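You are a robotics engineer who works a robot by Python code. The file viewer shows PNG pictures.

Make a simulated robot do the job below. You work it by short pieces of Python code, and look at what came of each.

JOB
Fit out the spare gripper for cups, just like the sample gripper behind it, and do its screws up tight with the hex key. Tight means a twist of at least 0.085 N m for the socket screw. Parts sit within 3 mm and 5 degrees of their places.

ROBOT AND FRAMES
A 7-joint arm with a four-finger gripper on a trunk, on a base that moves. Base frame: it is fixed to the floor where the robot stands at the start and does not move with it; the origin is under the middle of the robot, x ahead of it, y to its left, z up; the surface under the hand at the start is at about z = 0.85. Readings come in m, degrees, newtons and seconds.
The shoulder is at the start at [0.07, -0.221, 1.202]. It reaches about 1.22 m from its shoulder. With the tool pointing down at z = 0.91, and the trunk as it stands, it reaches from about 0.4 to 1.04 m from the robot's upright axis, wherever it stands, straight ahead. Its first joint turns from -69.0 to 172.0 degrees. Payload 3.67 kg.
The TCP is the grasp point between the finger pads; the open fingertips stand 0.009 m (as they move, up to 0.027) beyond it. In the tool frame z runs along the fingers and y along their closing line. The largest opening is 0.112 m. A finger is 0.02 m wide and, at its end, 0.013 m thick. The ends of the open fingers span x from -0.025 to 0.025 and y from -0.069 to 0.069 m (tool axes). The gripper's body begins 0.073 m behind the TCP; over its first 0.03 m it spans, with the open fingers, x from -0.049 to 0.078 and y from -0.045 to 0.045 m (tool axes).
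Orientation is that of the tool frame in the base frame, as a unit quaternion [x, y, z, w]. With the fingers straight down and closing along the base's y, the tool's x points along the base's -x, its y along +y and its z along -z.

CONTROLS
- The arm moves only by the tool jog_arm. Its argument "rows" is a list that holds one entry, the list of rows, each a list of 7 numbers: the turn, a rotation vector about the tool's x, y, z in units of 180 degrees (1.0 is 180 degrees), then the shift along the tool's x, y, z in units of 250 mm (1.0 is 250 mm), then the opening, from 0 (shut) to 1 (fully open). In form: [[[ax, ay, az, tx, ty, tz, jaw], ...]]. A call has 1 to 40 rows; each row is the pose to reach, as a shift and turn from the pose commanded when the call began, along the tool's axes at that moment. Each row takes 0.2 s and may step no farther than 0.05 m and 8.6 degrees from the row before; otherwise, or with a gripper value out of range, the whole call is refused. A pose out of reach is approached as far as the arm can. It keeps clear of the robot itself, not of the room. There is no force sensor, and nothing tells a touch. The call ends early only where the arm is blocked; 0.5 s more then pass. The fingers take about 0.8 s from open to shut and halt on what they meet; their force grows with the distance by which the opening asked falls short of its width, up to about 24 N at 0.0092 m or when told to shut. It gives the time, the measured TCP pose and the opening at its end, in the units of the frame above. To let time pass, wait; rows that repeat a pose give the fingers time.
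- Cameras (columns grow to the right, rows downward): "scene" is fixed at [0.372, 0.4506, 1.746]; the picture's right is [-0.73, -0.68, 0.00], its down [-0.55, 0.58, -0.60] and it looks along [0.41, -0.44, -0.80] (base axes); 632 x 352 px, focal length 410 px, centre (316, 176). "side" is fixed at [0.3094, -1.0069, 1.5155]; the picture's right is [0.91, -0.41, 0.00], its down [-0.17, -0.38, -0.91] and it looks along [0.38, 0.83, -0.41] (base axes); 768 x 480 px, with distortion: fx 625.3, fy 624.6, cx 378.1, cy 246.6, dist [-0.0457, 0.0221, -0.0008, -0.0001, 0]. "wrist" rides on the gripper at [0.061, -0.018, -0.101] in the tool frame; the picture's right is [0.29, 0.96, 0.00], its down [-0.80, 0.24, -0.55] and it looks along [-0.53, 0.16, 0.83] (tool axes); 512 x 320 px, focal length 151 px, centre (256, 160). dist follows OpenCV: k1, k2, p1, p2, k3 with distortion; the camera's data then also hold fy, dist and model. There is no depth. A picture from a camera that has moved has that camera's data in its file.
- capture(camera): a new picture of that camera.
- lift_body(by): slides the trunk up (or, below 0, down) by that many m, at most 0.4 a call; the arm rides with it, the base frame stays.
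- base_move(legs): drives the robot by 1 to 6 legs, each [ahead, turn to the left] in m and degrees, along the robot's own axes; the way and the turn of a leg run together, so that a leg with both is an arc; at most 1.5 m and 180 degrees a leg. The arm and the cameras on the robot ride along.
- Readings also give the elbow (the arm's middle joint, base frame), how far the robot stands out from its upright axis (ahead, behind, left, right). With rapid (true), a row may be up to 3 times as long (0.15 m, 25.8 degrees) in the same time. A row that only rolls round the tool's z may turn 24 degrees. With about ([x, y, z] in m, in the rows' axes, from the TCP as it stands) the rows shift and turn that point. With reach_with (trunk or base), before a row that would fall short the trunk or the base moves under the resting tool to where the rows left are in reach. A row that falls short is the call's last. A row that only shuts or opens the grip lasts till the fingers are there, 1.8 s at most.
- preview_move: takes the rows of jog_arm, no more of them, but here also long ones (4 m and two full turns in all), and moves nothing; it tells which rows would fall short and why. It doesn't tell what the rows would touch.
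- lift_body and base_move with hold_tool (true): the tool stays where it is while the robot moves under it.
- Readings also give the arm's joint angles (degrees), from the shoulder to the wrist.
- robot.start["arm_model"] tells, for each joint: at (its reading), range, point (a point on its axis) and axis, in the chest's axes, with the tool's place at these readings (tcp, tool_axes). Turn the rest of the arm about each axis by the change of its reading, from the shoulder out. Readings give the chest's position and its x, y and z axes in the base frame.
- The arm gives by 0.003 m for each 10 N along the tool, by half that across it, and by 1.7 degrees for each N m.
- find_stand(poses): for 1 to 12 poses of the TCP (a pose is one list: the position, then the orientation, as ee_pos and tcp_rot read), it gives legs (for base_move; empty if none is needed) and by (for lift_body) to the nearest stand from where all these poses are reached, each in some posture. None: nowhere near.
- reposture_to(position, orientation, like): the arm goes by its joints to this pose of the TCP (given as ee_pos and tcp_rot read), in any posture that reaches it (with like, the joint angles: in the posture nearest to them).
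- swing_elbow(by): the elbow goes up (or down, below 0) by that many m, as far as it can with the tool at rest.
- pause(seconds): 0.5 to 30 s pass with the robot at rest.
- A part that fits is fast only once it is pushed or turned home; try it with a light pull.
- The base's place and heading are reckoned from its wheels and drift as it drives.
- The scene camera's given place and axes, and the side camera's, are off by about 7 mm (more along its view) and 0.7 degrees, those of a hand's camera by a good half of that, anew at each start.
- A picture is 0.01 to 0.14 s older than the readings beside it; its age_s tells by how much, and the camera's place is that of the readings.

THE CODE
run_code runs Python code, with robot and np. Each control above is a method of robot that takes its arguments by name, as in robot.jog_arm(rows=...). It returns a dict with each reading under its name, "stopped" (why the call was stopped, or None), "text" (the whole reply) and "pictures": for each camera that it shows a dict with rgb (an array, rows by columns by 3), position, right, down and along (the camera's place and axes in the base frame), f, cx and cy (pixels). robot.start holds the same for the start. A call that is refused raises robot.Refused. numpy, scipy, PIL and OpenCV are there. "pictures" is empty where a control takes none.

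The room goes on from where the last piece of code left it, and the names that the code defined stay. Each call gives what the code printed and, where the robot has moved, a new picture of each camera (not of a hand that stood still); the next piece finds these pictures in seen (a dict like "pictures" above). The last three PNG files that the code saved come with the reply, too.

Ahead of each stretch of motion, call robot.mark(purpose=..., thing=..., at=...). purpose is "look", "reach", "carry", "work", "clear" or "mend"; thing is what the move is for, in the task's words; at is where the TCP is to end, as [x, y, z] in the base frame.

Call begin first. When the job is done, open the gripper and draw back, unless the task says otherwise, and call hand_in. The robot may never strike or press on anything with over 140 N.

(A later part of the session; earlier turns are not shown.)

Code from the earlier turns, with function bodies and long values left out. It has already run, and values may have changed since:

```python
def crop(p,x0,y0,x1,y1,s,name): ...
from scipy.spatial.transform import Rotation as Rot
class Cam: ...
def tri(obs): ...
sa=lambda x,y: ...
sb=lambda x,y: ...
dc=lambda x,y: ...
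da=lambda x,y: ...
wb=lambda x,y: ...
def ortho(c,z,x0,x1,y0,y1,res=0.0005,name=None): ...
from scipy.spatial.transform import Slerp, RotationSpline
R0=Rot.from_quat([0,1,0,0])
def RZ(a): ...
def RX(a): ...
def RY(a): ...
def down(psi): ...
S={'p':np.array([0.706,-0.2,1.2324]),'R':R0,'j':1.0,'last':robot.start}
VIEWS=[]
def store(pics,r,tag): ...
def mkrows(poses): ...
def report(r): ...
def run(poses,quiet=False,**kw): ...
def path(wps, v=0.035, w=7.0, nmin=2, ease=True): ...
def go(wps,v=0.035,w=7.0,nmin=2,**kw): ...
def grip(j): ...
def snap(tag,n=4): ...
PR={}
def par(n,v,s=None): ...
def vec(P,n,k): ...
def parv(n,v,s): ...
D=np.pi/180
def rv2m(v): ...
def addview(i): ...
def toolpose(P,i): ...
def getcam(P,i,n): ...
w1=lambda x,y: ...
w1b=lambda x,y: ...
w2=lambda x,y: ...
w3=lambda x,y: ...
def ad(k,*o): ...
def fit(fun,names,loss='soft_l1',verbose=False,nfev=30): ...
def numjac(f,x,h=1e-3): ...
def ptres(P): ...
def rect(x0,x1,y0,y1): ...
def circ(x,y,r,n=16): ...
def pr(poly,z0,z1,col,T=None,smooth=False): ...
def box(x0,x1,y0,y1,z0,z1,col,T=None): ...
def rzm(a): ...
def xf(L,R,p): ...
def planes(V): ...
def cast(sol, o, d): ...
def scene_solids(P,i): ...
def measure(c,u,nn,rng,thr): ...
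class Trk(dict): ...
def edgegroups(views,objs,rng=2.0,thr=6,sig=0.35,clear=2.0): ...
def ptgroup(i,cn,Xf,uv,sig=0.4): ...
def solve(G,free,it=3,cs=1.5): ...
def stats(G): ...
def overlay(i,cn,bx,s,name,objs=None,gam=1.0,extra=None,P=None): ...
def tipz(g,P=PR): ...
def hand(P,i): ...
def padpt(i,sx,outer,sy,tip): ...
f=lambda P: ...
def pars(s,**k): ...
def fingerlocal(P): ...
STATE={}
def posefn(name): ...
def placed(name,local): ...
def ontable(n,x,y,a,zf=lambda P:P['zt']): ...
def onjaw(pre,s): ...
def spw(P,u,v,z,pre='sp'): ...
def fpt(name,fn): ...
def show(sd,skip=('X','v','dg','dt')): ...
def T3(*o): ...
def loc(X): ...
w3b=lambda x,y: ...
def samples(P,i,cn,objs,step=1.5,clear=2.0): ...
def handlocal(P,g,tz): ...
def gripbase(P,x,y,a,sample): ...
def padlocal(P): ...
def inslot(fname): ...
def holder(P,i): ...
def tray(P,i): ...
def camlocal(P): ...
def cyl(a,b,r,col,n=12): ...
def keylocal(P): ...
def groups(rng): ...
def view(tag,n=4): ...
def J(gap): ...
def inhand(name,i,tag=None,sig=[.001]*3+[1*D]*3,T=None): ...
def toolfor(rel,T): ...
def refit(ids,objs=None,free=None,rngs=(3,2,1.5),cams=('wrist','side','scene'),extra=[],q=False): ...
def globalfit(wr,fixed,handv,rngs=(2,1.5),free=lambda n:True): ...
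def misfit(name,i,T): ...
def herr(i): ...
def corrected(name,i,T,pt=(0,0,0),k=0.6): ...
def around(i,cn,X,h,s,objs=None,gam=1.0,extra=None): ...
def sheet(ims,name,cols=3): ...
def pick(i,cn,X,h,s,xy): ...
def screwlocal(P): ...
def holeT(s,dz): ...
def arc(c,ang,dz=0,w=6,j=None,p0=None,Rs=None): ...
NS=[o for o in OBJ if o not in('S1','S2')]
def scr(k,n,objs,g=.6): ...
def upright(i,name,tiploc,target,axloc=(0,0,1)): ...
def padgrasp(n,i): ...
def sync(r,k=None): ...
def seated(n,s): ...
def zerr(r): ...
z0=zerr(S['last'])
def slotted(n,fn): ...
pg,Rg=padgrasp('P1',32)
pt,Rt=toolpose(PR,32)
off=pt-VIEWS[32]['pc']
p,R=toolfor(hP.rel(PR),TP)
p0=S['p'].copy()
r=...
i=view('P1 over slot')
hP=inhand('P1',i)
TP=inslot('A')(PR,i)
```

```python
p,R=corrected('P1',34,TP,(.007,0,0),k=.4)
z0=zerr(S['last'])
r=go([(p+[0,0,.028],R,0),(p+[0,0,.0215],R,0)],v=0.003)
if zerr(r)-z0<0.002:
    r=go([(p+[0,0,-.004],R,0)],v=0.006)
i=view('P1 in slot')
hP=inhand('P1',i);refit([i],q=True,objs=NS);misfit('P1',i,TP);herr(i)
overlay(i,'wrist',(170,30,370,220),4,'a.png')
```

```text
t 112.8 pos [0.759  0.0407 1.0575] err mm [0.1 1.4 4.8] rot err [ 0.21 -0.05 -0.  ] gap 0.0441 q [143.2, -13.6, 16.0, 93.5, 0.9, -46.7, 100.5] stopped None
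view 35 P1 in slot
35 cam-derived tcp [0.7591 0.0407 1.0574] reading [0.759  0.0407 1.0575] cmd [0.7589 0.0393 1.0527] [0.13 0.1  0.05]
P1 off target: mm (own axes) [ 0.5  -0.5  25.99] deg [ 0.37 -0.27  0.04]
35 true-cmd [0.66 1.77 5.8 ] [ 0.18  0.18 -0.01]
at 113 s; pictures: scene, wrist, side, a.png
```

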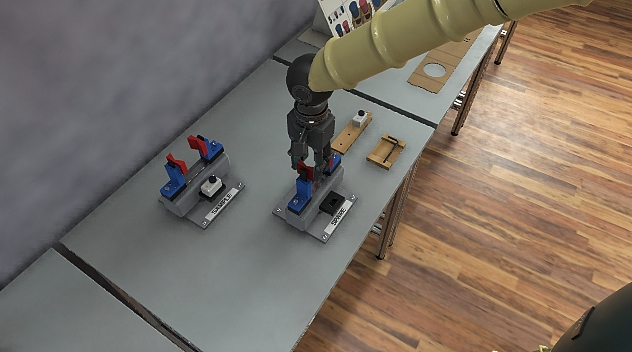

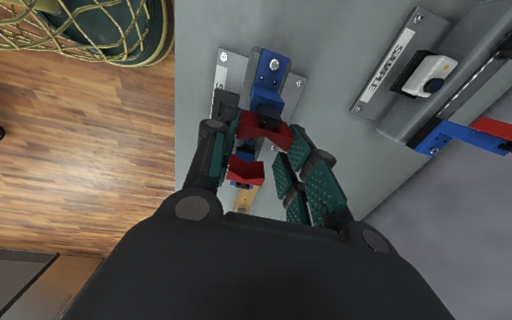

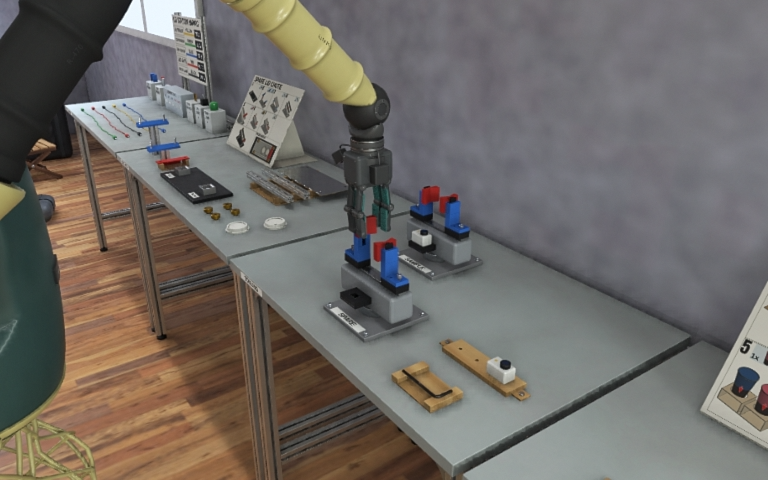

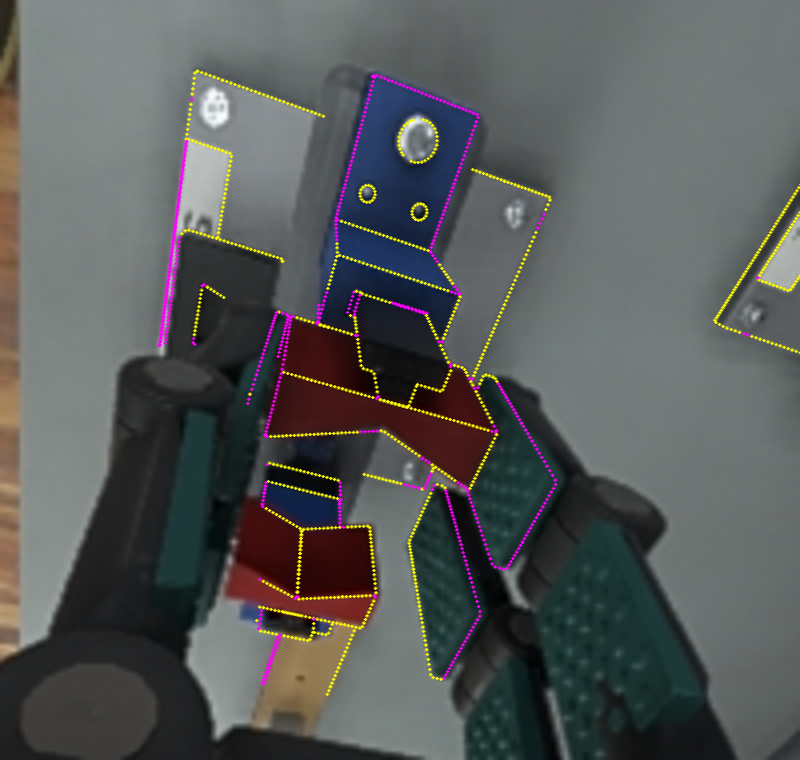

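```python
robot.mark(purpose='mend',thing='second red pad on the edge of its slot',at=list(S['p']+[0,0,-.024]))
d=TP[0]@np.array([-.0009,.0005,0]); p0=S['p'].copy()
r=go([(p0+[0,0,.005],None,0),(p0+d+[0,0,.0052],None,0),(p0+d+[0,0,.001],None,0)],v=0.002)
if zerr(r)-z0<0.002:
    robot.mark(purpose='work',thing='second red pad: slide it home',at=list(p+d))
    r=go([(p+d+[0,0,-.004],None,0)],v=0.006)
i=view('P1 in slot')
hP=inhand('P1',i);refit([i],q=True,objs=NS);misfit('P1',i,TP);herr(i)
overlay(i,'wrist',(170,30,370,220),4,'a.png')
```

```text
t 115.4 pos [0.7596 0.0414 1.0551] err mm [1.  3.1 1.4] rot err [ 0.14 -0.14 -0.  ] gap 0.0441 q [143.2, -13.4, 16.3, 93.9, 0.0, -46.2, 101.3] stopped None
t 117.0 pos [0.7581 0.0402 1.0311] err mm [-0.5  1.9  3.9] rot err [ 0.37 -0.04  0.  ] gap 0.0441 q [141.4, -13.7, 15.9, 94.2, 0.3, -44.2, 100.9] stopped None
view 36 P1 in slot
36 cam-derived tcp [0.7586 0.0392 1.0309] reading [0.7581 0.0402 1.0311] cmd [0.7586 0.0383 1.0272] [ 0.07 -0.01 -0.03]
P1 off target: mm (own axes) [-0.65  0.38 -0.01] deg [ 0.43 -0.18  0.03]
36 true-cmd [0.4  1.52 5.22] [ 0.2   0.2  -0.04]
at 117 s; pictures: scene, wrist, side, a.png
```

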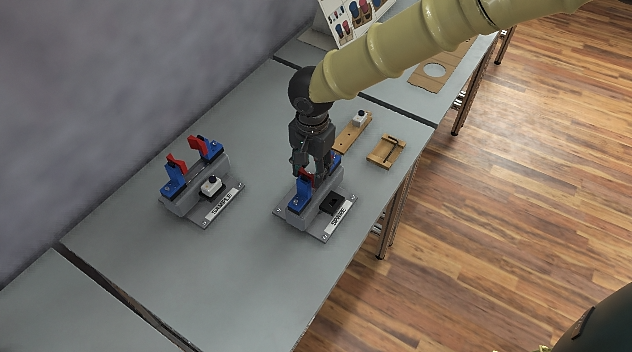

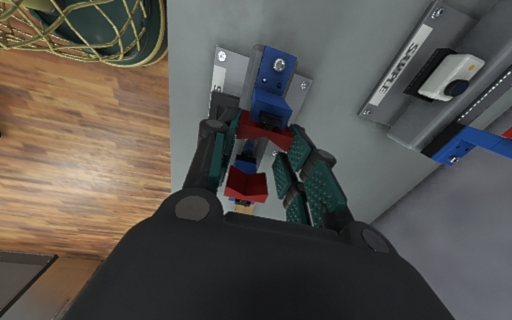

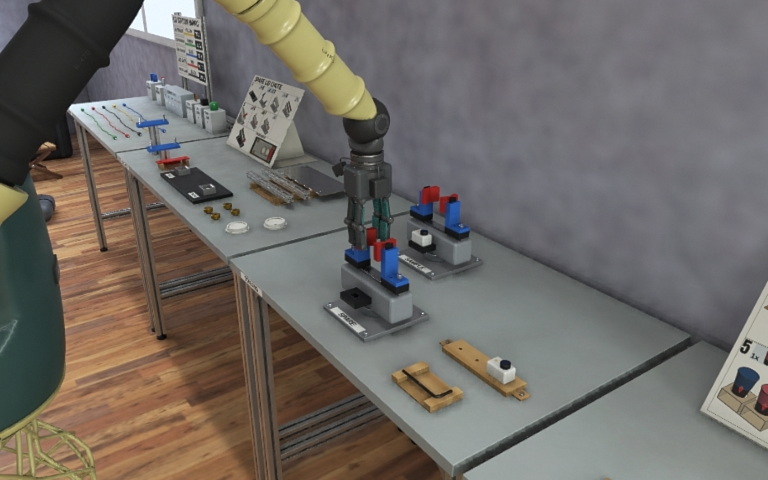

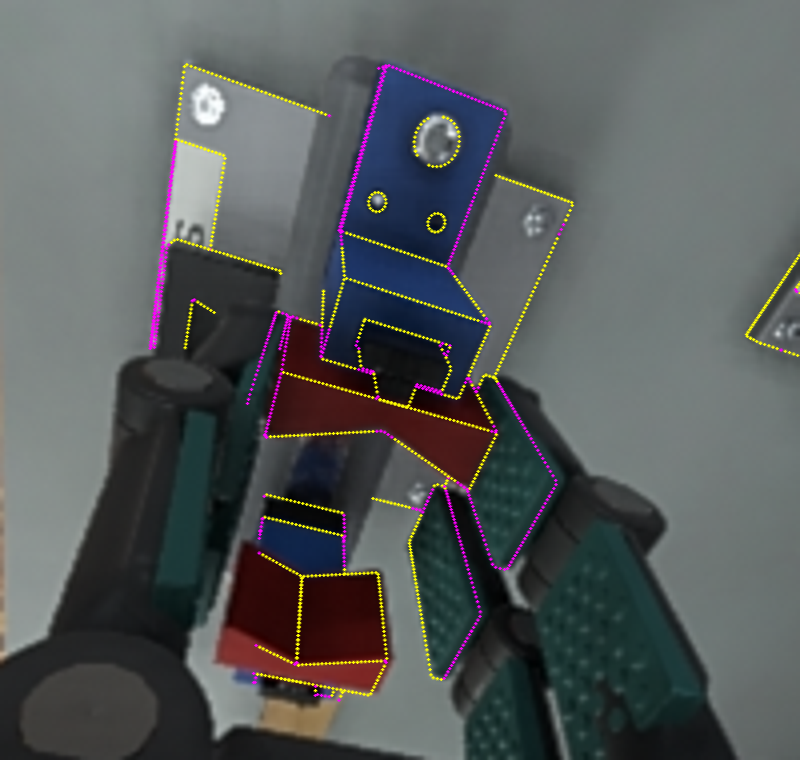

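```python
p0=S['p'].copy()
robot.mark(purpose='clear',thing='red pad in the left finger',at=list(p0+[0,0,.05]))
run([(p0+[0,0,.004],S['R'],0.0),(p0+[0,0,.0045],S['R'],0.52),(p0+[0,0,.0045],S['R'],0.52)],quiet=True)
slotted('P1','A')
par('ca',0,.03)
STATE['cam']=[(0,lambda P,i:(rzm(P['spa']+P['ca']),spw(P,P['cu'],P['cv'],P['hh'])))]
Rc_,pc_=posefn('cam')(PR,0)
Rg=RZ(PR['spa']/D)*RY(-12)*R0; print(Rg.apply([0,0,1]))
pg=pc_+[0,0,.009]-Rg.apply([-.015,0,.0268]); print(pg)
robot.mark(purpose='reach',thing='white camera',at=list(pg))
go([(p0+[0,0,.045],None,0.53),([0.79,-0.08,1.08],down(-50),0.56),(pg+[-.015,.03,.1],RZ(0)*RY(-10)*R0,0.6),(pg+[0,0,.04],Rg,0.6)],v=0.035,w=8)
i=view('above cam')
refit([i],q=True,objs=NS,free=lambda n:n in('cu','cv','ca') or n.startswith('slP1'));herr(i);print(PR['cu'],PR['cv'],PR['ca']/D,vec(PR,'slP1',3))
overlay(i,'wrist',(100,0,370,220),4,'a.png');overlay(i,'side',(330,200,440,310),7,'b.png')
```

```text
[ 0.2048  0.0358 -0.9781]
[ 0.8474 -0.2839  0.892 ]
t 121.6 pos [ 0.8475 -0.2836  0.9323] err mm [0.1 0.3 0.3] rot err [-0.1   0.01 -0.23] gap 0.0661 q [129.4, 22.4, 15.8, 93.9, -44.7, -32.7, 17.7] stopped None
view 37 above cam
37 cam-derived tcp [ 0.8479 -0.2843  0.9327] reading [ 0.8475 -0.2836  0.9323] cmd [ 0.8474 -0.2839  0.932 ] [0.02 0.02 0.13]
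37 true-cmd [-0.04  0.34 -0.76] [-0.08  0.06 -0.2 ]
0.0500496235718581 -0.31444868862558234 0.5983439078594408 [-0.0005  0.     -0.0005]
at 122 s; pictures: scene, wrist, side, a.png, b.png
```

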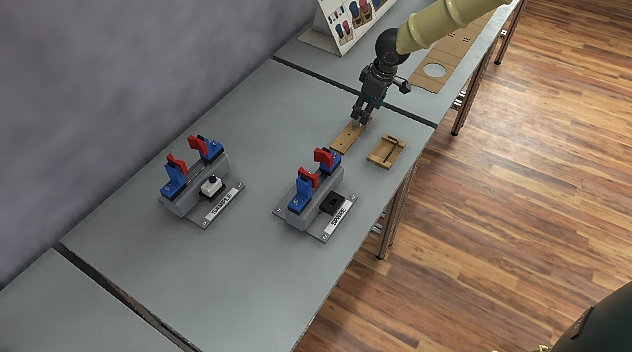

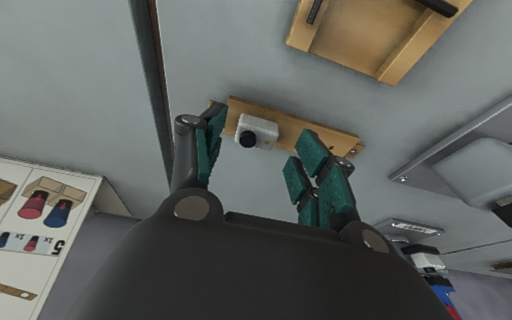

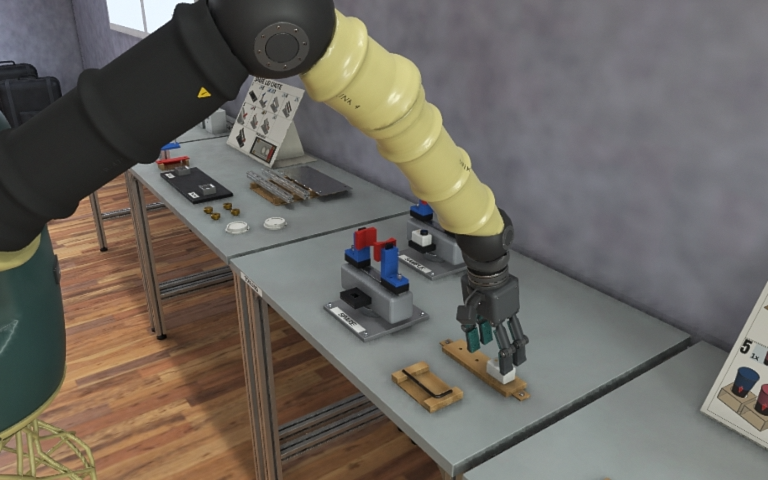

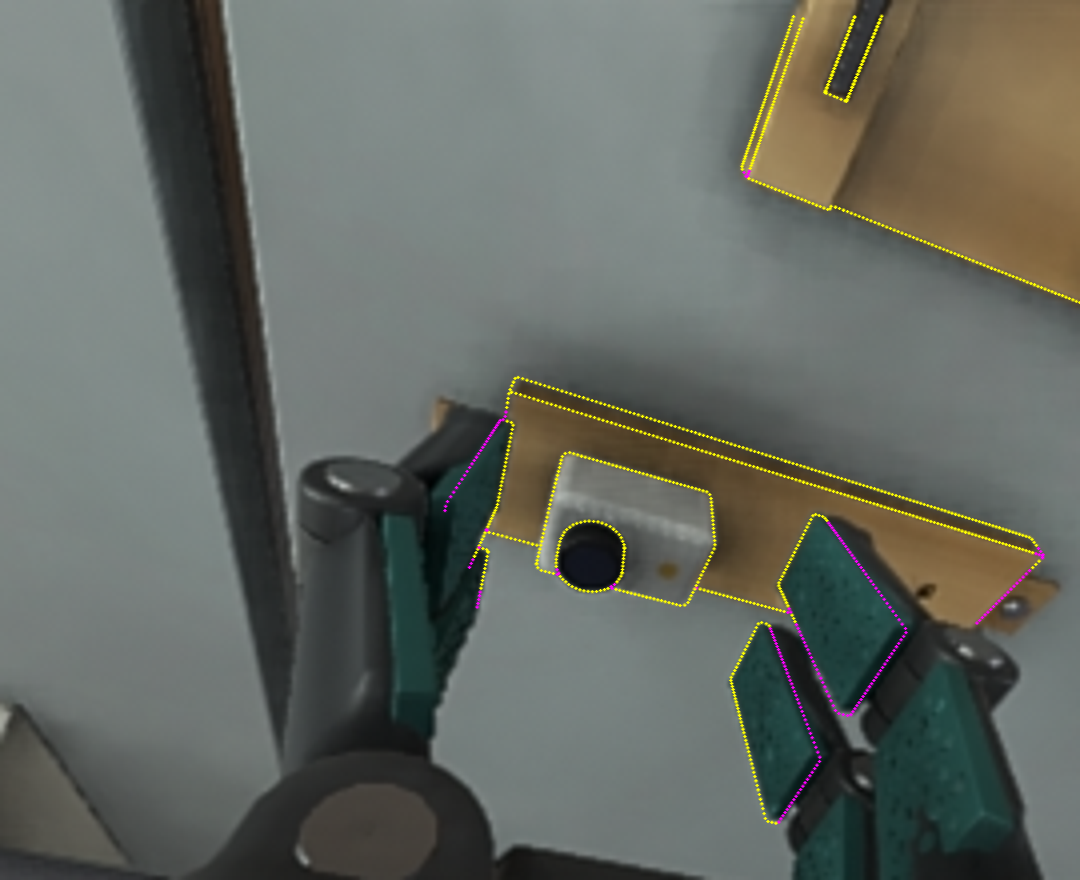

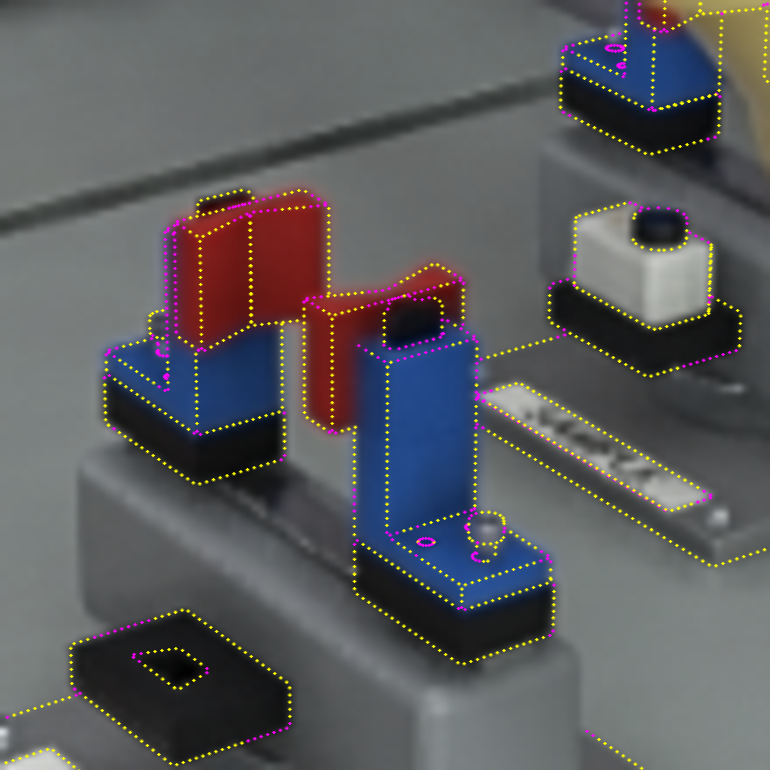

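```python
Rc_,pc_=posefn('cam')(PR,0); pg=pc_+[0,0,.0095]-Rg.apply([-.015,0,.0268])
go([(pg,Rg,0.54)],v=0.015,quiet=True)
run([(S['p'],S['R'],0.0)]*3)
i=view('cam gripped',2)
hC=inhand('cam',i,sig=[.001]*3+[1*D]*3);refit([i],q=True,objs=NS,cams=('wrist','side'));print(hC.rel(PR)[1]);herr(i)
TC=(rzm(PR['spa']),spw(PR,PR['cbu'],0,PR['brz'])); p,R=toolfor(hC.rel(PR),TC); print(p)
robot.mark(purpose='carry',thing='white camera',at=list(p))
p0=S['p'].copy()
go([(p0+[0,0,.018],None,0)],v=0.007,quiet=True)
r=go([(p0+[-.03,.025,.055],None,0),([0.715,-0.15,0.975],R,0),(p+[-.004,-.03,.03],R,0),(p+[0,0,.015],R,0)],v=0.025)
i=view('cam over socket')
hC=inhand('cam',i);refit([i],q=True,objs=NS);misfit('cam',i,TC);herr(i)
overlay(i,'wrist',(170,50,370,220),5,'a.png',gam=.7);overlay(i,'side',(320,250,390,320),12,'b.png',gam=.7)
```

```text
t 123.8 pos [ 0.8469 -0.2831  0.8927] err mm [-0.1  0.6  0.2] rot err [ 0.02 -0.09 -0.11] gap 0.0459 q [126.3, 21.9, 15.4, 93.5, -46.0, -29.8, 19.0] stopped None
view 38 cam gripped
38 cam-derived tcp [ 0.847  -0.2838  0.8921] reading [ 0.8469 -0.2831  0.8927] cmd [ 0.847  -0.2837  0.8925] [ 0.08  0.02 -0.04]
[-0.0141  0.0001  0.0373]
38 true-cmd [-0.3   0.64  0.3 ] [-0.05  0.27 -0.4 ]
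[0.6931 0.0088 0.9437]
t 129.0 pos [0.6929 0.0108 0.9596] err mm [-0.2  2.   0.9] rot err [0.3  0.04 0.19] gap 0.0459 q [140.4, -4.6, 23.0, 112.4, -38.4, -20.8, 45.7] stopped None
view 39 cam over socket
39 cam-derived tcp [0.6924 0.0086 0.958 ] reading [0.6929 0.0108 0.9596] cmd [0.6931 0.0088 0.9587] [0.   0.06 0.  ]
cam off target: mm (own axes) [-1.34  1.4  17.08] deg [-0.31  0.43 -0.79]
39 true-cmd [-0.16  1.8   0.76] [ 0.24 -0.02  0.03]
at 129 s; pictures: scene, wrist, side, a.png, b.png
```

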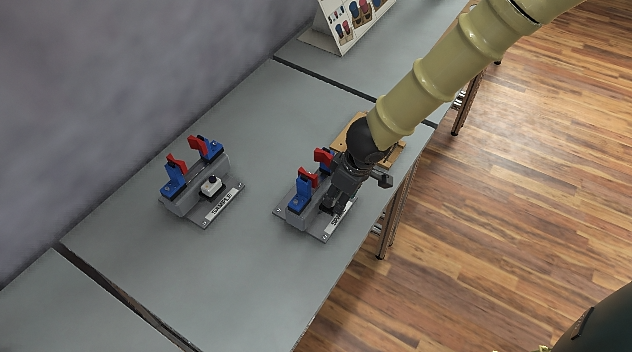

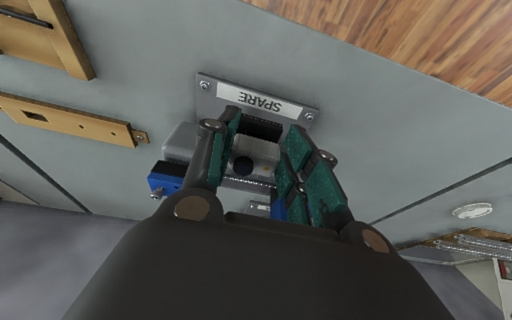

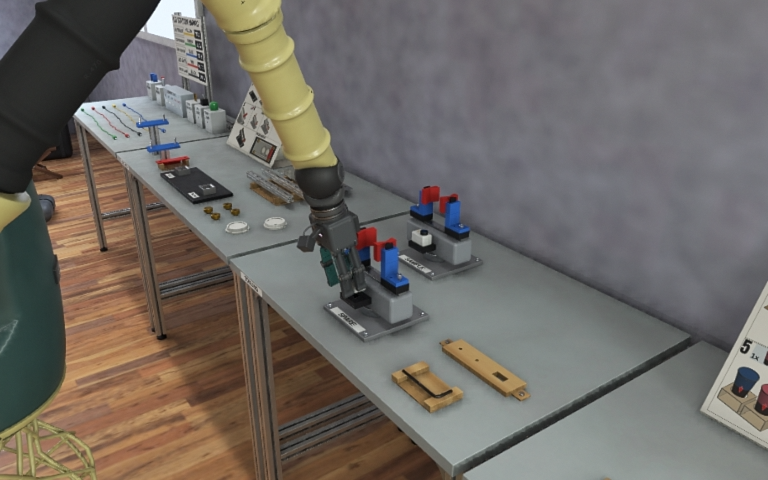

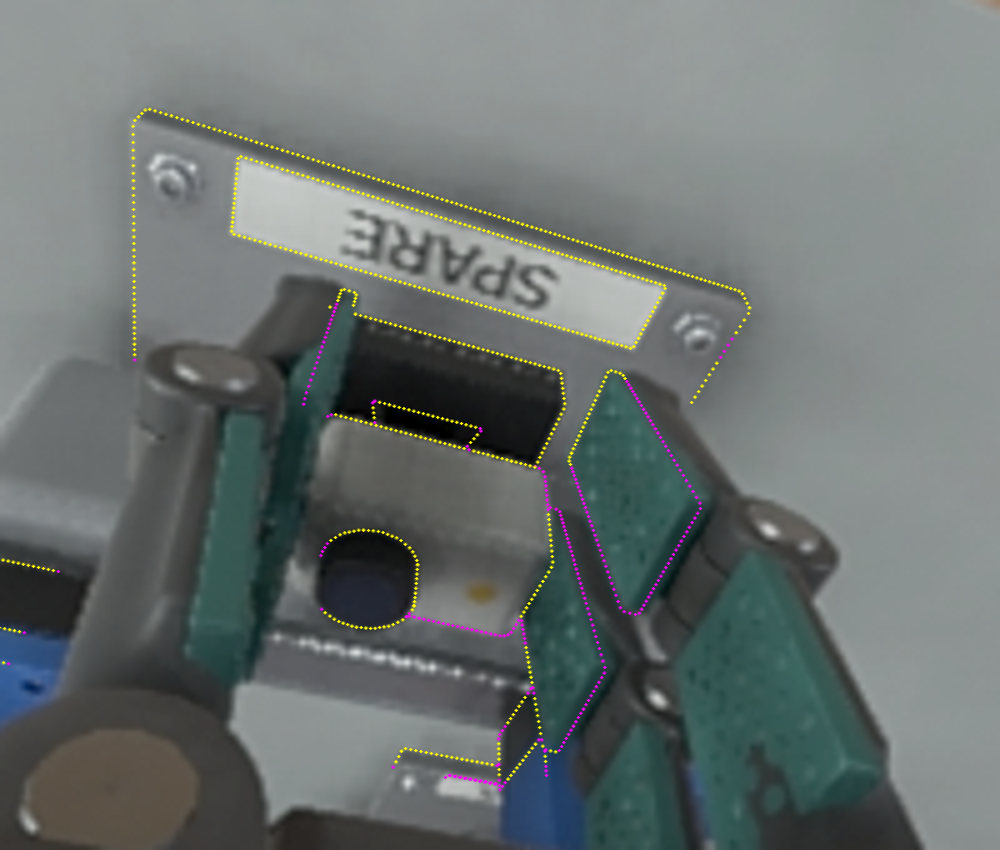

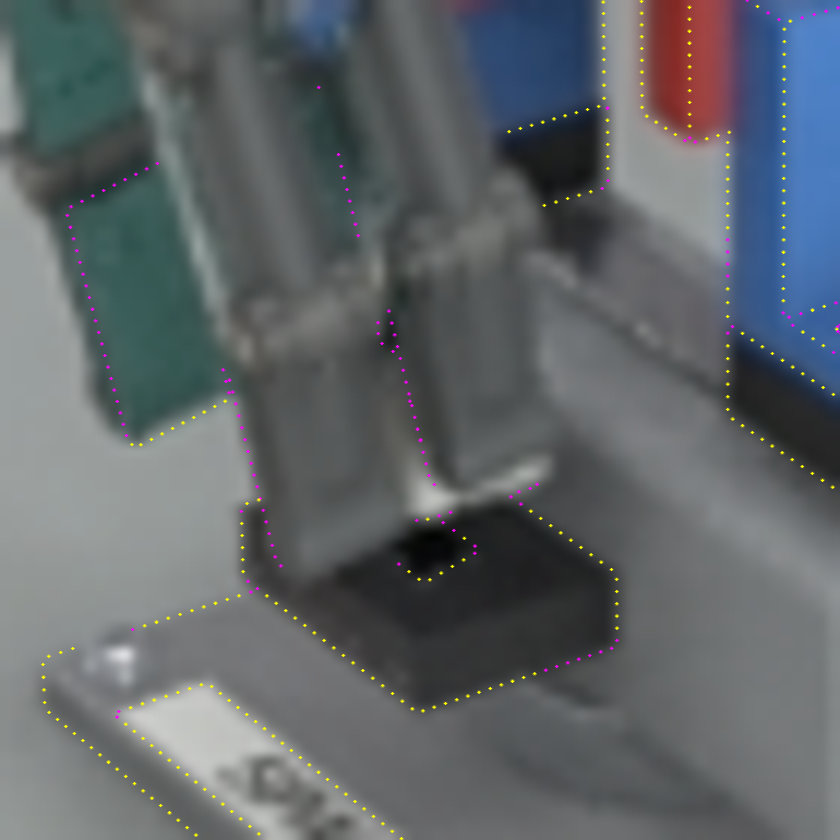

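```python
pts_=[spw(PR,PR['cu']+u-PR['cbu'],PR['cv']+v,PR['hh']) for u,v in[(PR['tru0'],PR['trw0']),(PR['tru0'],-PR['trw0']),(PR['tru1'],PR['trw1']),(PR['tru1'],-PR['trw1'])]]
X=np.mean(pts_,0)
sheet([around(39,'wrist',X,20,12,[],extra=pts_),around(39,'side',X,20,12,[],extra=pts_),around(37,'scene',X,20,12,[],extra=pts_)],'a.png')
STATE['cam']=STATE['cam'][:1]
hC=inhand('cam',38,tag='ihcamB_',sig=[.0004,.0005,.0002,.2*D,.2*D,.5*D])
refit([38,39],q=True,objs=NS,rngs=(2,1.5));misfit('cam',39,TC);herr(39);print(vec(PR,'ihcamB_',6))
overlay(39,'wrist',(210,100,310,190),10,'b.png',gam=.6)
```

```text
cam off target: mm (own axes) [-0.54  1.72 16.67] deg [ 0.25 -0.5  -0.04]
39 true-cmd [-0.16  1.81  0.78] [ 0.24 -0.02  0.03]
[-0.0002  0.0004 -0.      0.0035  0.0035 -0.0003]
at 129 s; pictures: a.png, b.png
```

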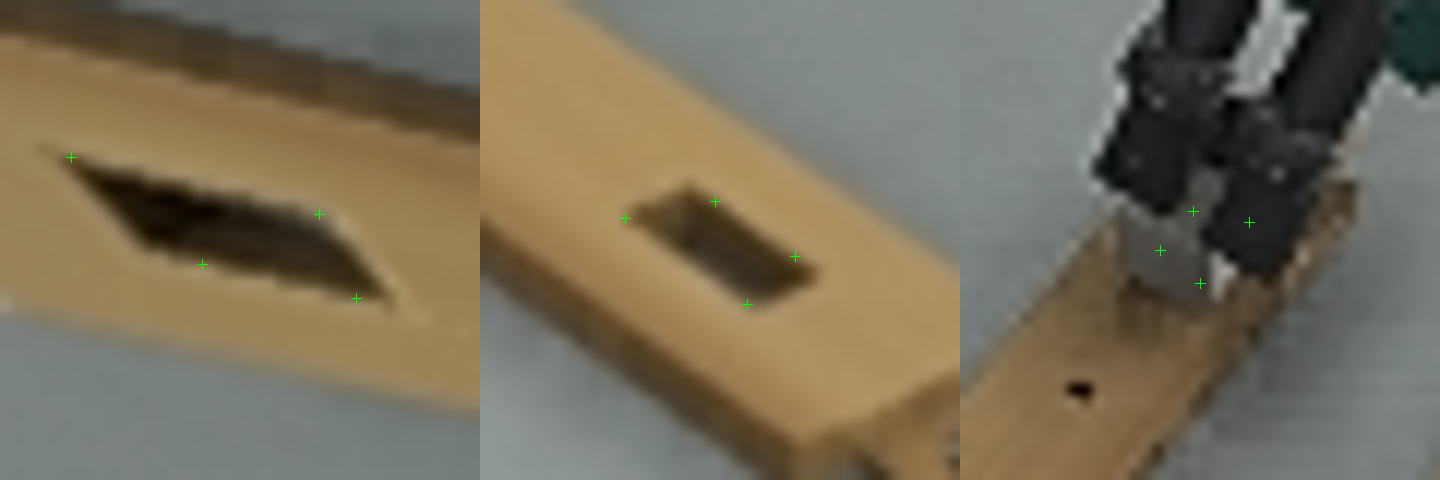

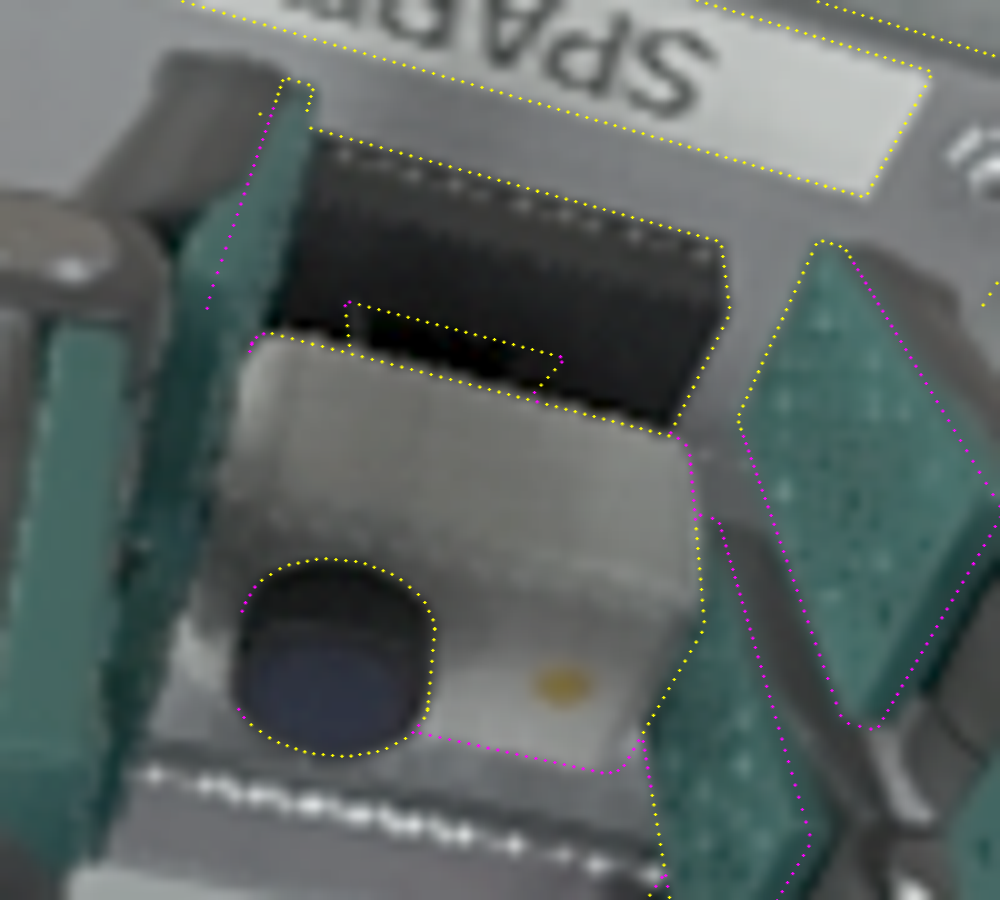

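```python
p,R=corrected('cam',39,TC,k=.4)
z0=zerr(S['last'])
r=go([(p+[0,0,.012],R,0),(p+[0,0,.0045],R,0)],v=0.003)
if zerr(r)-z0<0.0018:
    r=go([(p+[0,0,-.004],R,0)],v=0.004)
i=view('cam in socket')
refit([i],q=True,objs=NS,rngs=(2,1.5));misfit('cam',i,TC);herr(i)
overlay(i,'wrist',(210,100,310,190),8,'b.png',gam=.6)
```

```text
t 130.7 pos [0.6935 0.0097 0.9475] err mm [-0.5  2.4  0.9] rot err [-0.28  0.03  0.21] gap 0.0459 q [139.5, -5.7, 22.3, 112.1, -38.5, -20.2, 45.9] stopped None
t 131.9 pos [0.6937 0.0094 0.9437] err mm [-0.3  2.1  5.6] rot err [-0.15 -0.07  0.11] gap 0.0459 q [139.2, -6.0, 22.0, 112.0, -38.4, -19.6, 46.0] stopped None
view 40 cam in socket
40 cam-derived tcp [0.6938 0.0087 0.9428] reading [0.6937 0.0094 0.9437] cmd [0.694  0.0073 0.9381] [-0.11  0.01  0.08]
cam off target: mm (own axes) [-0.55  0.08  0.24] deg [-0.14 -0.31 -0.23]
40 true-cmd [-0.63  2.03  4.89] [-0.2  -0.1   0.01]
at 132 s; pictures: scene, wrist, side, b.png
```

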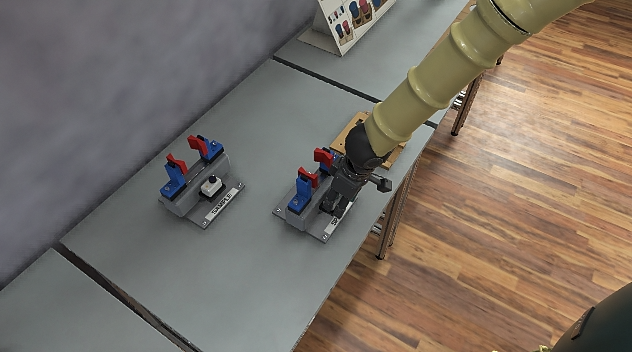

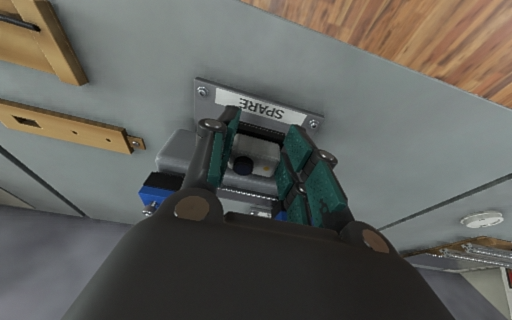

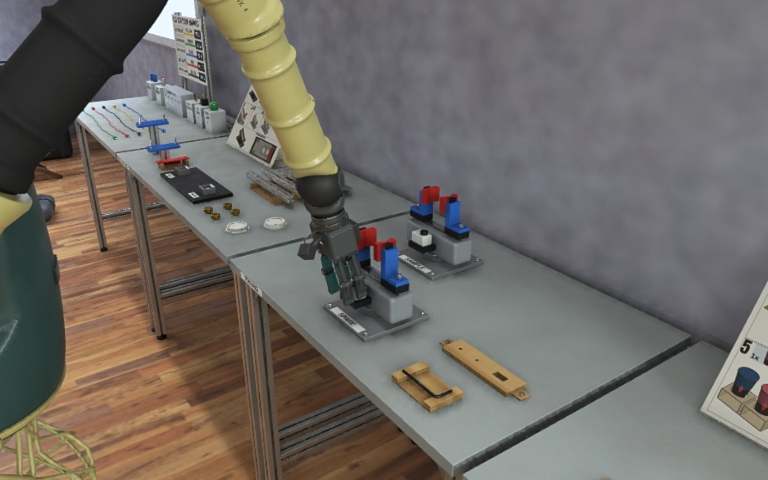

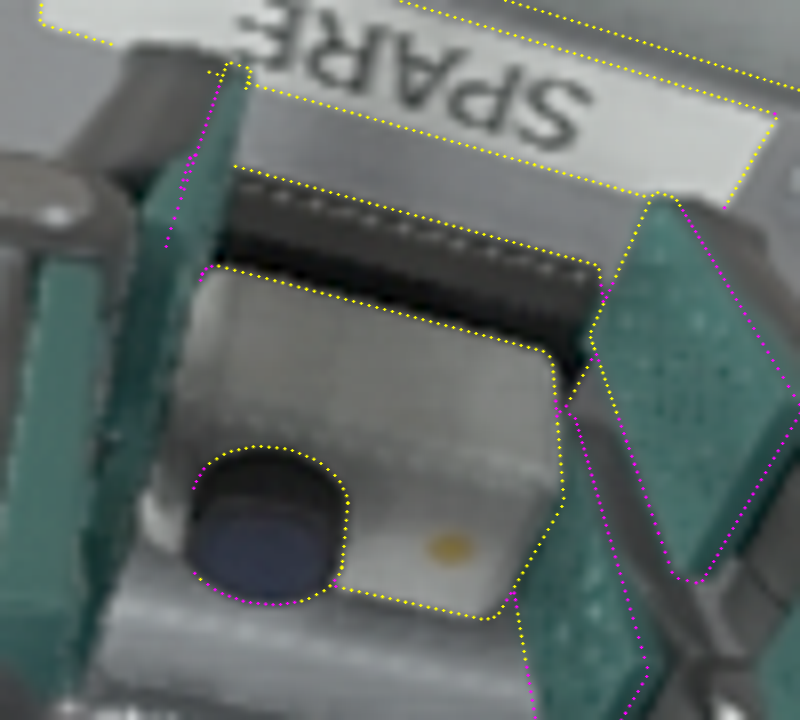

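```python
robot.mark(purpose='work',thing='white camera: light pull',at=list(S['p']+[0,0,.006]))
pH=S['p'].copy()
r=go([(pH+[0,0,.006],None,0)],v=0.003)
```

```text
t 133.2 pos [0.6937 0.0094 0.9437] err mm [-0.3  2.1 -0.4] rot err [-0.17  0.04  0.22] gap 0.0459 q [139.3, -6.0, 22.0, 112.1, -38.4, -19.7, 45.9] stopped None
at 133 s; pictures: scene, wrist, side
```

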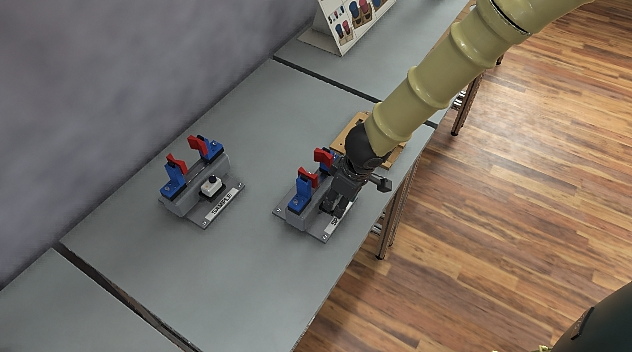

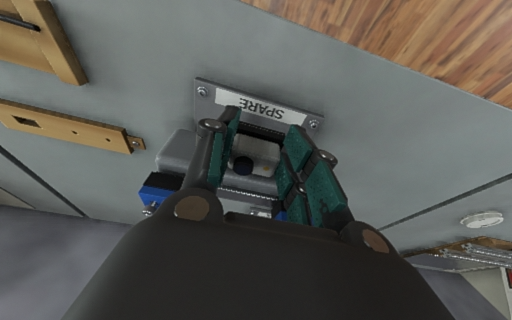

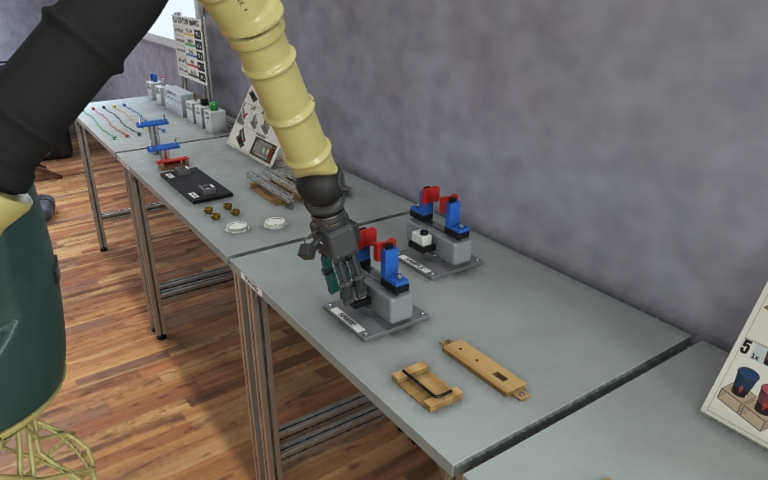

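```python
parv('scam',np.zeros(4),[.001,.001,.002,.03])
STATE['cam'].append((len(VIEWS),lambda P,i:(rzm(P['spa']+P['scam3']),spw(P,P['cbu']+P['scam0'],P['scam1'],P['brz']+P['scam2']))))
for rng in(2,1.5):
    G=edgegroups([(0,'side'),(0,'scene'),(0,'wrist'),(1,'wrist'),(15,'wrist'),(16,'wrist'),(37,'wrist'),(38,'wrist'),(39,'wrist'),(40,'wrist'),(8,'wrist'),(17,'wrist')],['key','tray'],rng)
    sd=solve(G,lambda n:n in('Kx','Ky','Ka','kL','kS','tu0','tu1','tv0','tv1','trw','trh','tfh','tra'))
show(sd);stats(G)
RK,pK=posefn('key')(PR,0); print(loc(pK))
def Tgrasp(RK,pK,roll=0):
    # key frame: +y long leg, +x short leg, +z up.  far finger's corner 9 mm under the axis, 22.5 mm from the crossing
    s=np.sqrt(.5); xt=RK@[0,s,s]; zt=RK@[0,s,-s]; R=Rot.from_matrix(np.c_[xt,np.cross(zt,xt),zt])
    return pK+RK@[0,.0225,-.0085]-R.apply([-.025,0,.0272]),R
pT,RT_=Tgrasp(RK,pK); print(pT,RT_.as_quat())
p0=S['p'].copy()
way=[(p0+[-.012,-.002,.05],S['R'],.5),([0.68,-0.13,1.0],Slerp([0,1],Rot.concatenate([S['R'],RT_]))([.5])[0],.3),(pT+[0,0,.03],RT_,.16),(pT,RT_,.16),(pT+[0,0,.08],RT_,0)]
hole=lambda k:spw(PR,0.0498,PR[f'sv{k}'],PR['hh'])
relK=(RT_.inv().as_matrix()@RK,RT_.inv().apply(pK-pT))
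def standT(head,tip):  # key frame with the long leg down and the short leg at this heading
    x=np.array([np.cos(head*D),np.sin(head*D),0]);y=np.array([0,0,-1.]);R=np.c_[x,y,np.cross(x,y)];return R,np.array(tip)-R@[0,PR['kL'],0]
for head in(190,150,130,100):
    p,R=toolfor(relK,standT(head,hole(2)))
    mid=Slerp([0,1],Rot.concatenate([RT_*Rot.from_euler('z',-10,degrees=True),R]))([.5])[0]
    print(head,p,R.apply([0,0,1]),robot.preview_move(rows=[mkrows(way+[((pT+p)/2+[0,0,.08],mid,0),(p+[0,0,.02],R,0),(p,R,0)])])['text'])
```

```text
tu0 -104.31±0.10 | tu1 -35.41±0.01 | tv0 -314.38±0.02 | tv1 -204.90±0.02 | trw 18.90±0.02 | trh 13.53±0.02 | tfh 4.60±0.04 | tra 1.39±0.29 | kL 92.02±0.11 | kS 32.28±0.11 | Kx 733.08±0.10 | Ky -293.55±0.02 | Ka 179.00±1.24
0si:key n95 0.21; 0si:tray n170 0.32; 0sc:key n10 0.07; 0sc:tray n91 0.13; 0wr:key n16 0.32; 0wr:tray n59 0.18; 1wr:key n136 0.34; 1wr:tray n198 0.11; 15wr:key n74 0.27; 15wr:tray n242 0.20; 16wr:key n86 0.80; 16wr:tray n387 0.25; 37wr:key n100 0.26; 37wr:tray n357 0.15; 38wr:key n94 0.11; 38wr:tray n470 0.17; 39wr:key n111 0.12; 39wr:tray n176 0.15; 40wr:key n83 0.15; 40wr:tray n181 0.14; 8wr:tray n156 0.18; 17wr:key n30 0.16; 17wr:tray n61 0.23
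[-0.0841 -0.3045  0.0155]
[ 0.7294 -0.2729  0.894 ] [ 0.5923  0.7091  0.2453 -0.2937]
190 [ 0.8613 -0.2492  0.931 ] [-0.1228  0.6964 -0.7071] every row is in reach
150 [ 0.8421 -0.2458  0.931 ] [ 0.3536  0.6124 -0.7071] every row is in reach
130 [ 0.8346 -0.2395  0.931 ] [ 0.5417  0.4545 -0.7071] every row is in reach
100 [ 0.8284 -0.2262  0.931 ] [ 0.6964  0.1228 -0.7071] every row is in reach
at 133 s; pictures: scene, wrist, side
```

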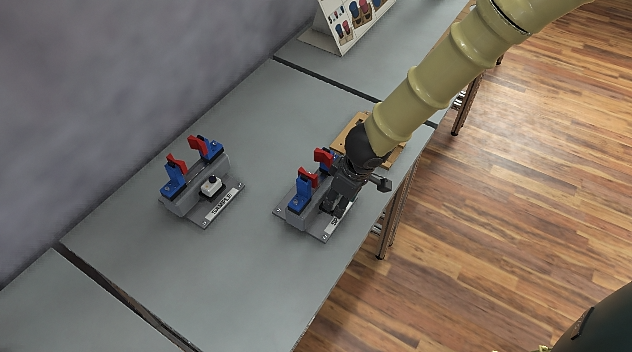

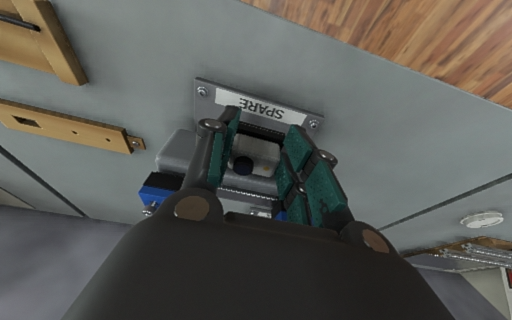

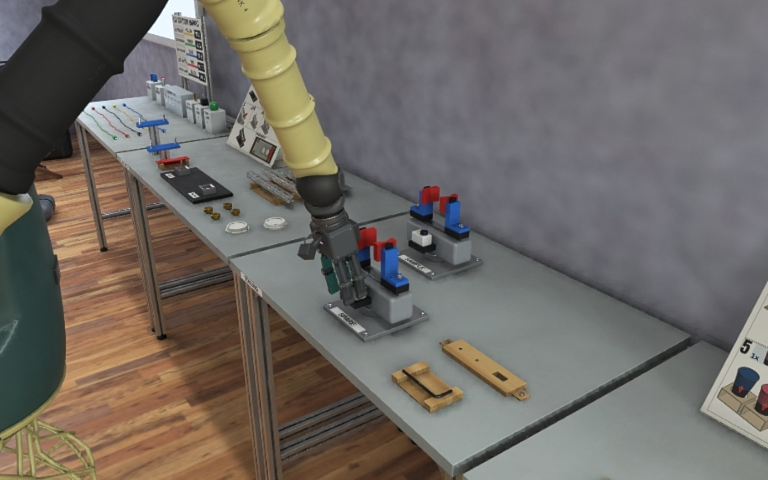

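```python
p0=S['p'].copy()
robot.mark(purpose='clear',thing='white camera on its bracket',at=list(p0+[-.012,0,.05]))
run([(p0+[0,0,-.0012],S['R'],0.54)]*2,quiet=True)
robot.mark(purpose='reach',thing='hex key',at=list(pT))
Rm=Slerp([0,1],Rot.concatenate([S['R'],RT_]))
r=go([(p0+[-.010,-.002,.04],None,.54),([0.675,-0.06,1.0],Rm([.22])[0],.42),([0.70,-0.2,0.985],Rm([.8])[0],.22),(pT+[0,0,.022],RT_,.16)],v=.035,w=8)
i=view('above key')
refit([i],q=True,objs=[o for o in NS if o!='key'],free=lambda n:n.startswith('scam'));herr(i);print(vec(PR,'scam',4))
overlay(i,'wrist',(150,30,370,220),5,'a.png',gam=.7);overlay(i,'side',(320,220,420,330),8,'b.png',gam=.8)
```

```text
t 137.8 pos [ 0.7279 -0.272   0.9177] err mm [-1.5  0.9  1.7] rot err [ 0.09 -0.03  0.  ] gap 0.0183 q [125.1, 39.9, 18.0, 95.7, 3.1, -51.1, 61.6] stopped None
view 41 above key
41 cam-derived tcp [ 0.7287 -0.2718  0.9167] reading [ 0.7279 -0.272   0.9177] cmd [ 0.7294 -0.2729  0.916 ] [ 0.04 -0.03 -0.2 ]
41 true-cmd [-0.6   2.16  0.1 ] [ 0.14  0.08 -0.12]
[-0.0008 -0.      0.0006 -0.0024]
at 138 s; pictures: scene, wrist, side, a.png, b.png
```

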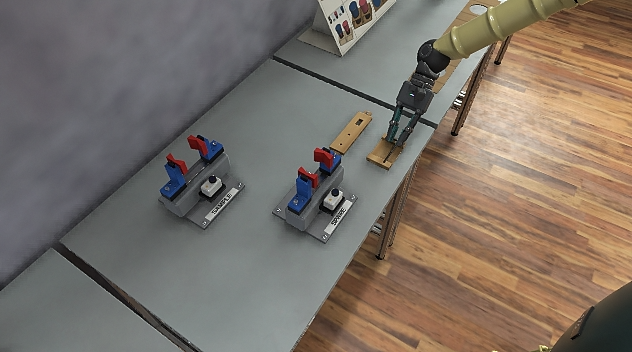

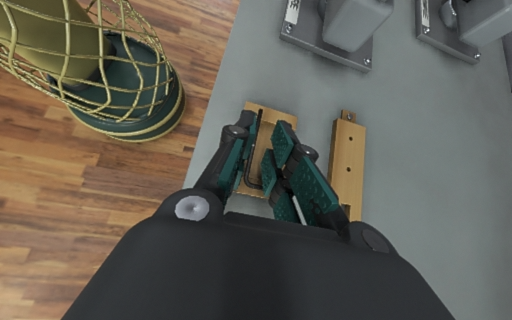

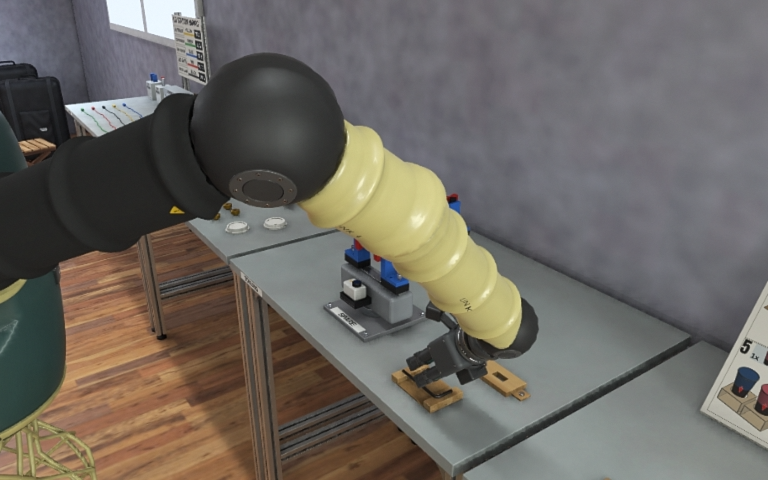

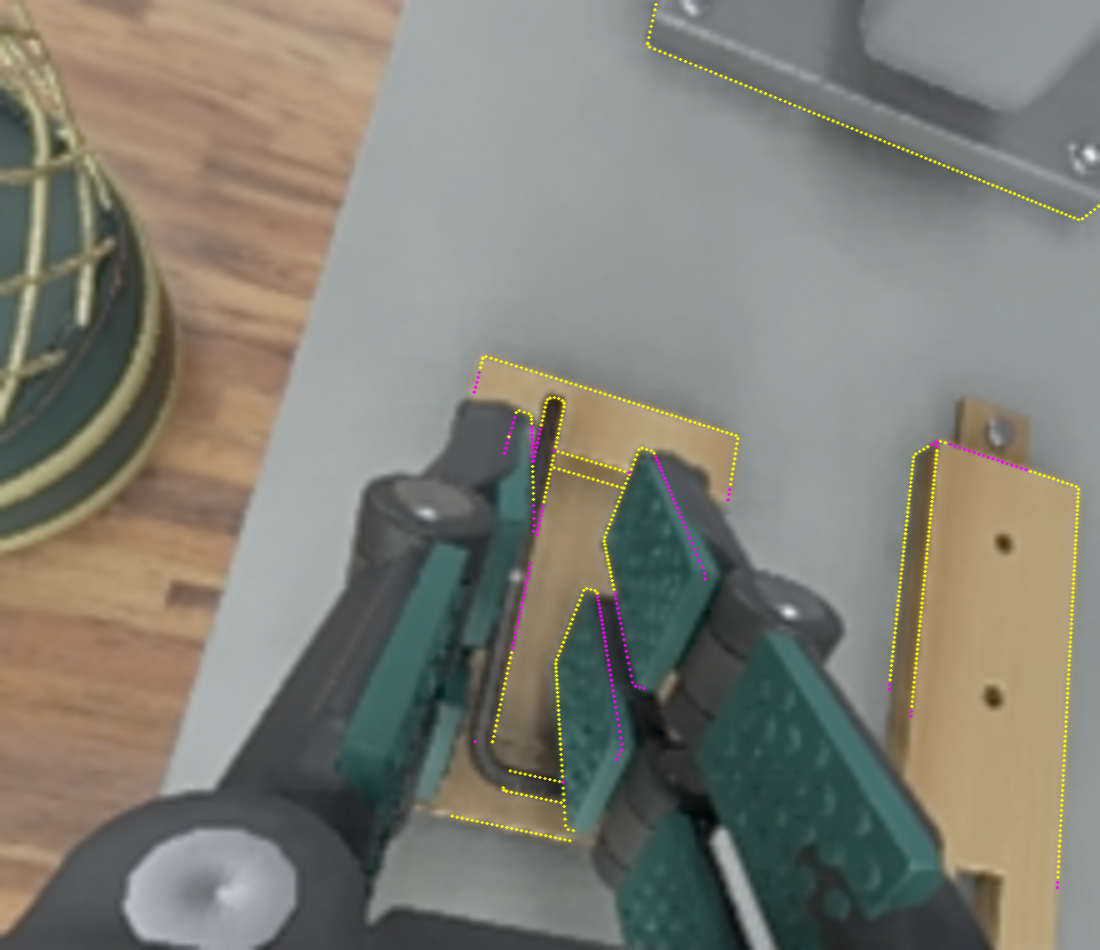

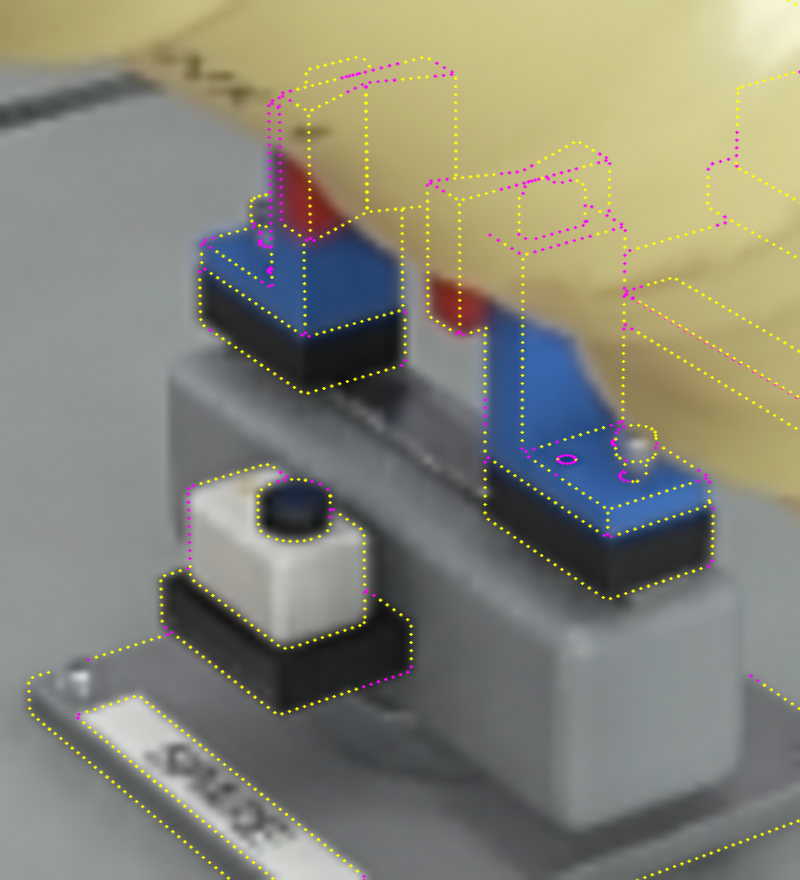

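```python
pt,Rt=toolpose(PR,41); off=pt-VIEWS[41]['pc']
go([(pT-off,RT_,.13)],v=.008,quiet=True)
run([(S['p'],S['R'],0.0)]*3)
i=view('key gripped');NK=[o for o in NS if o!='key']
refit([i],q=True,objs=NK);herr(i)
overlay(i,'wrist',(200,80,330,210),7,'a.png',gam=.6);overlay(i,'side',(380,340,480,420),9,'b.png',gam=.8)
```

```text
t 140.4 pos [ 0.7304 -0.2739  0.8954] err mm [0.4 1.2 1.5] rot err [ 0.41  0.03 -0.07] gap 0.0064 q [122.5, 40.5, 19.1, 94.8, 2.5, -50.6, 60.7] stopped None
view 42 key gripped
42 cam-derived tcp [ 0.7295 -0.2752  0.8944] reading [ 0.7304 -0.2739  0.8954] cmd [ 0.73   -0.2751  0.8939] [-0.09 -0.04 -0.01]
42 true-cmd [-0.78  0.83  0.23] [0.32 0.11 0.  ]
at 140 s; pictures: scene, wrist, side, a.png, b.png
```

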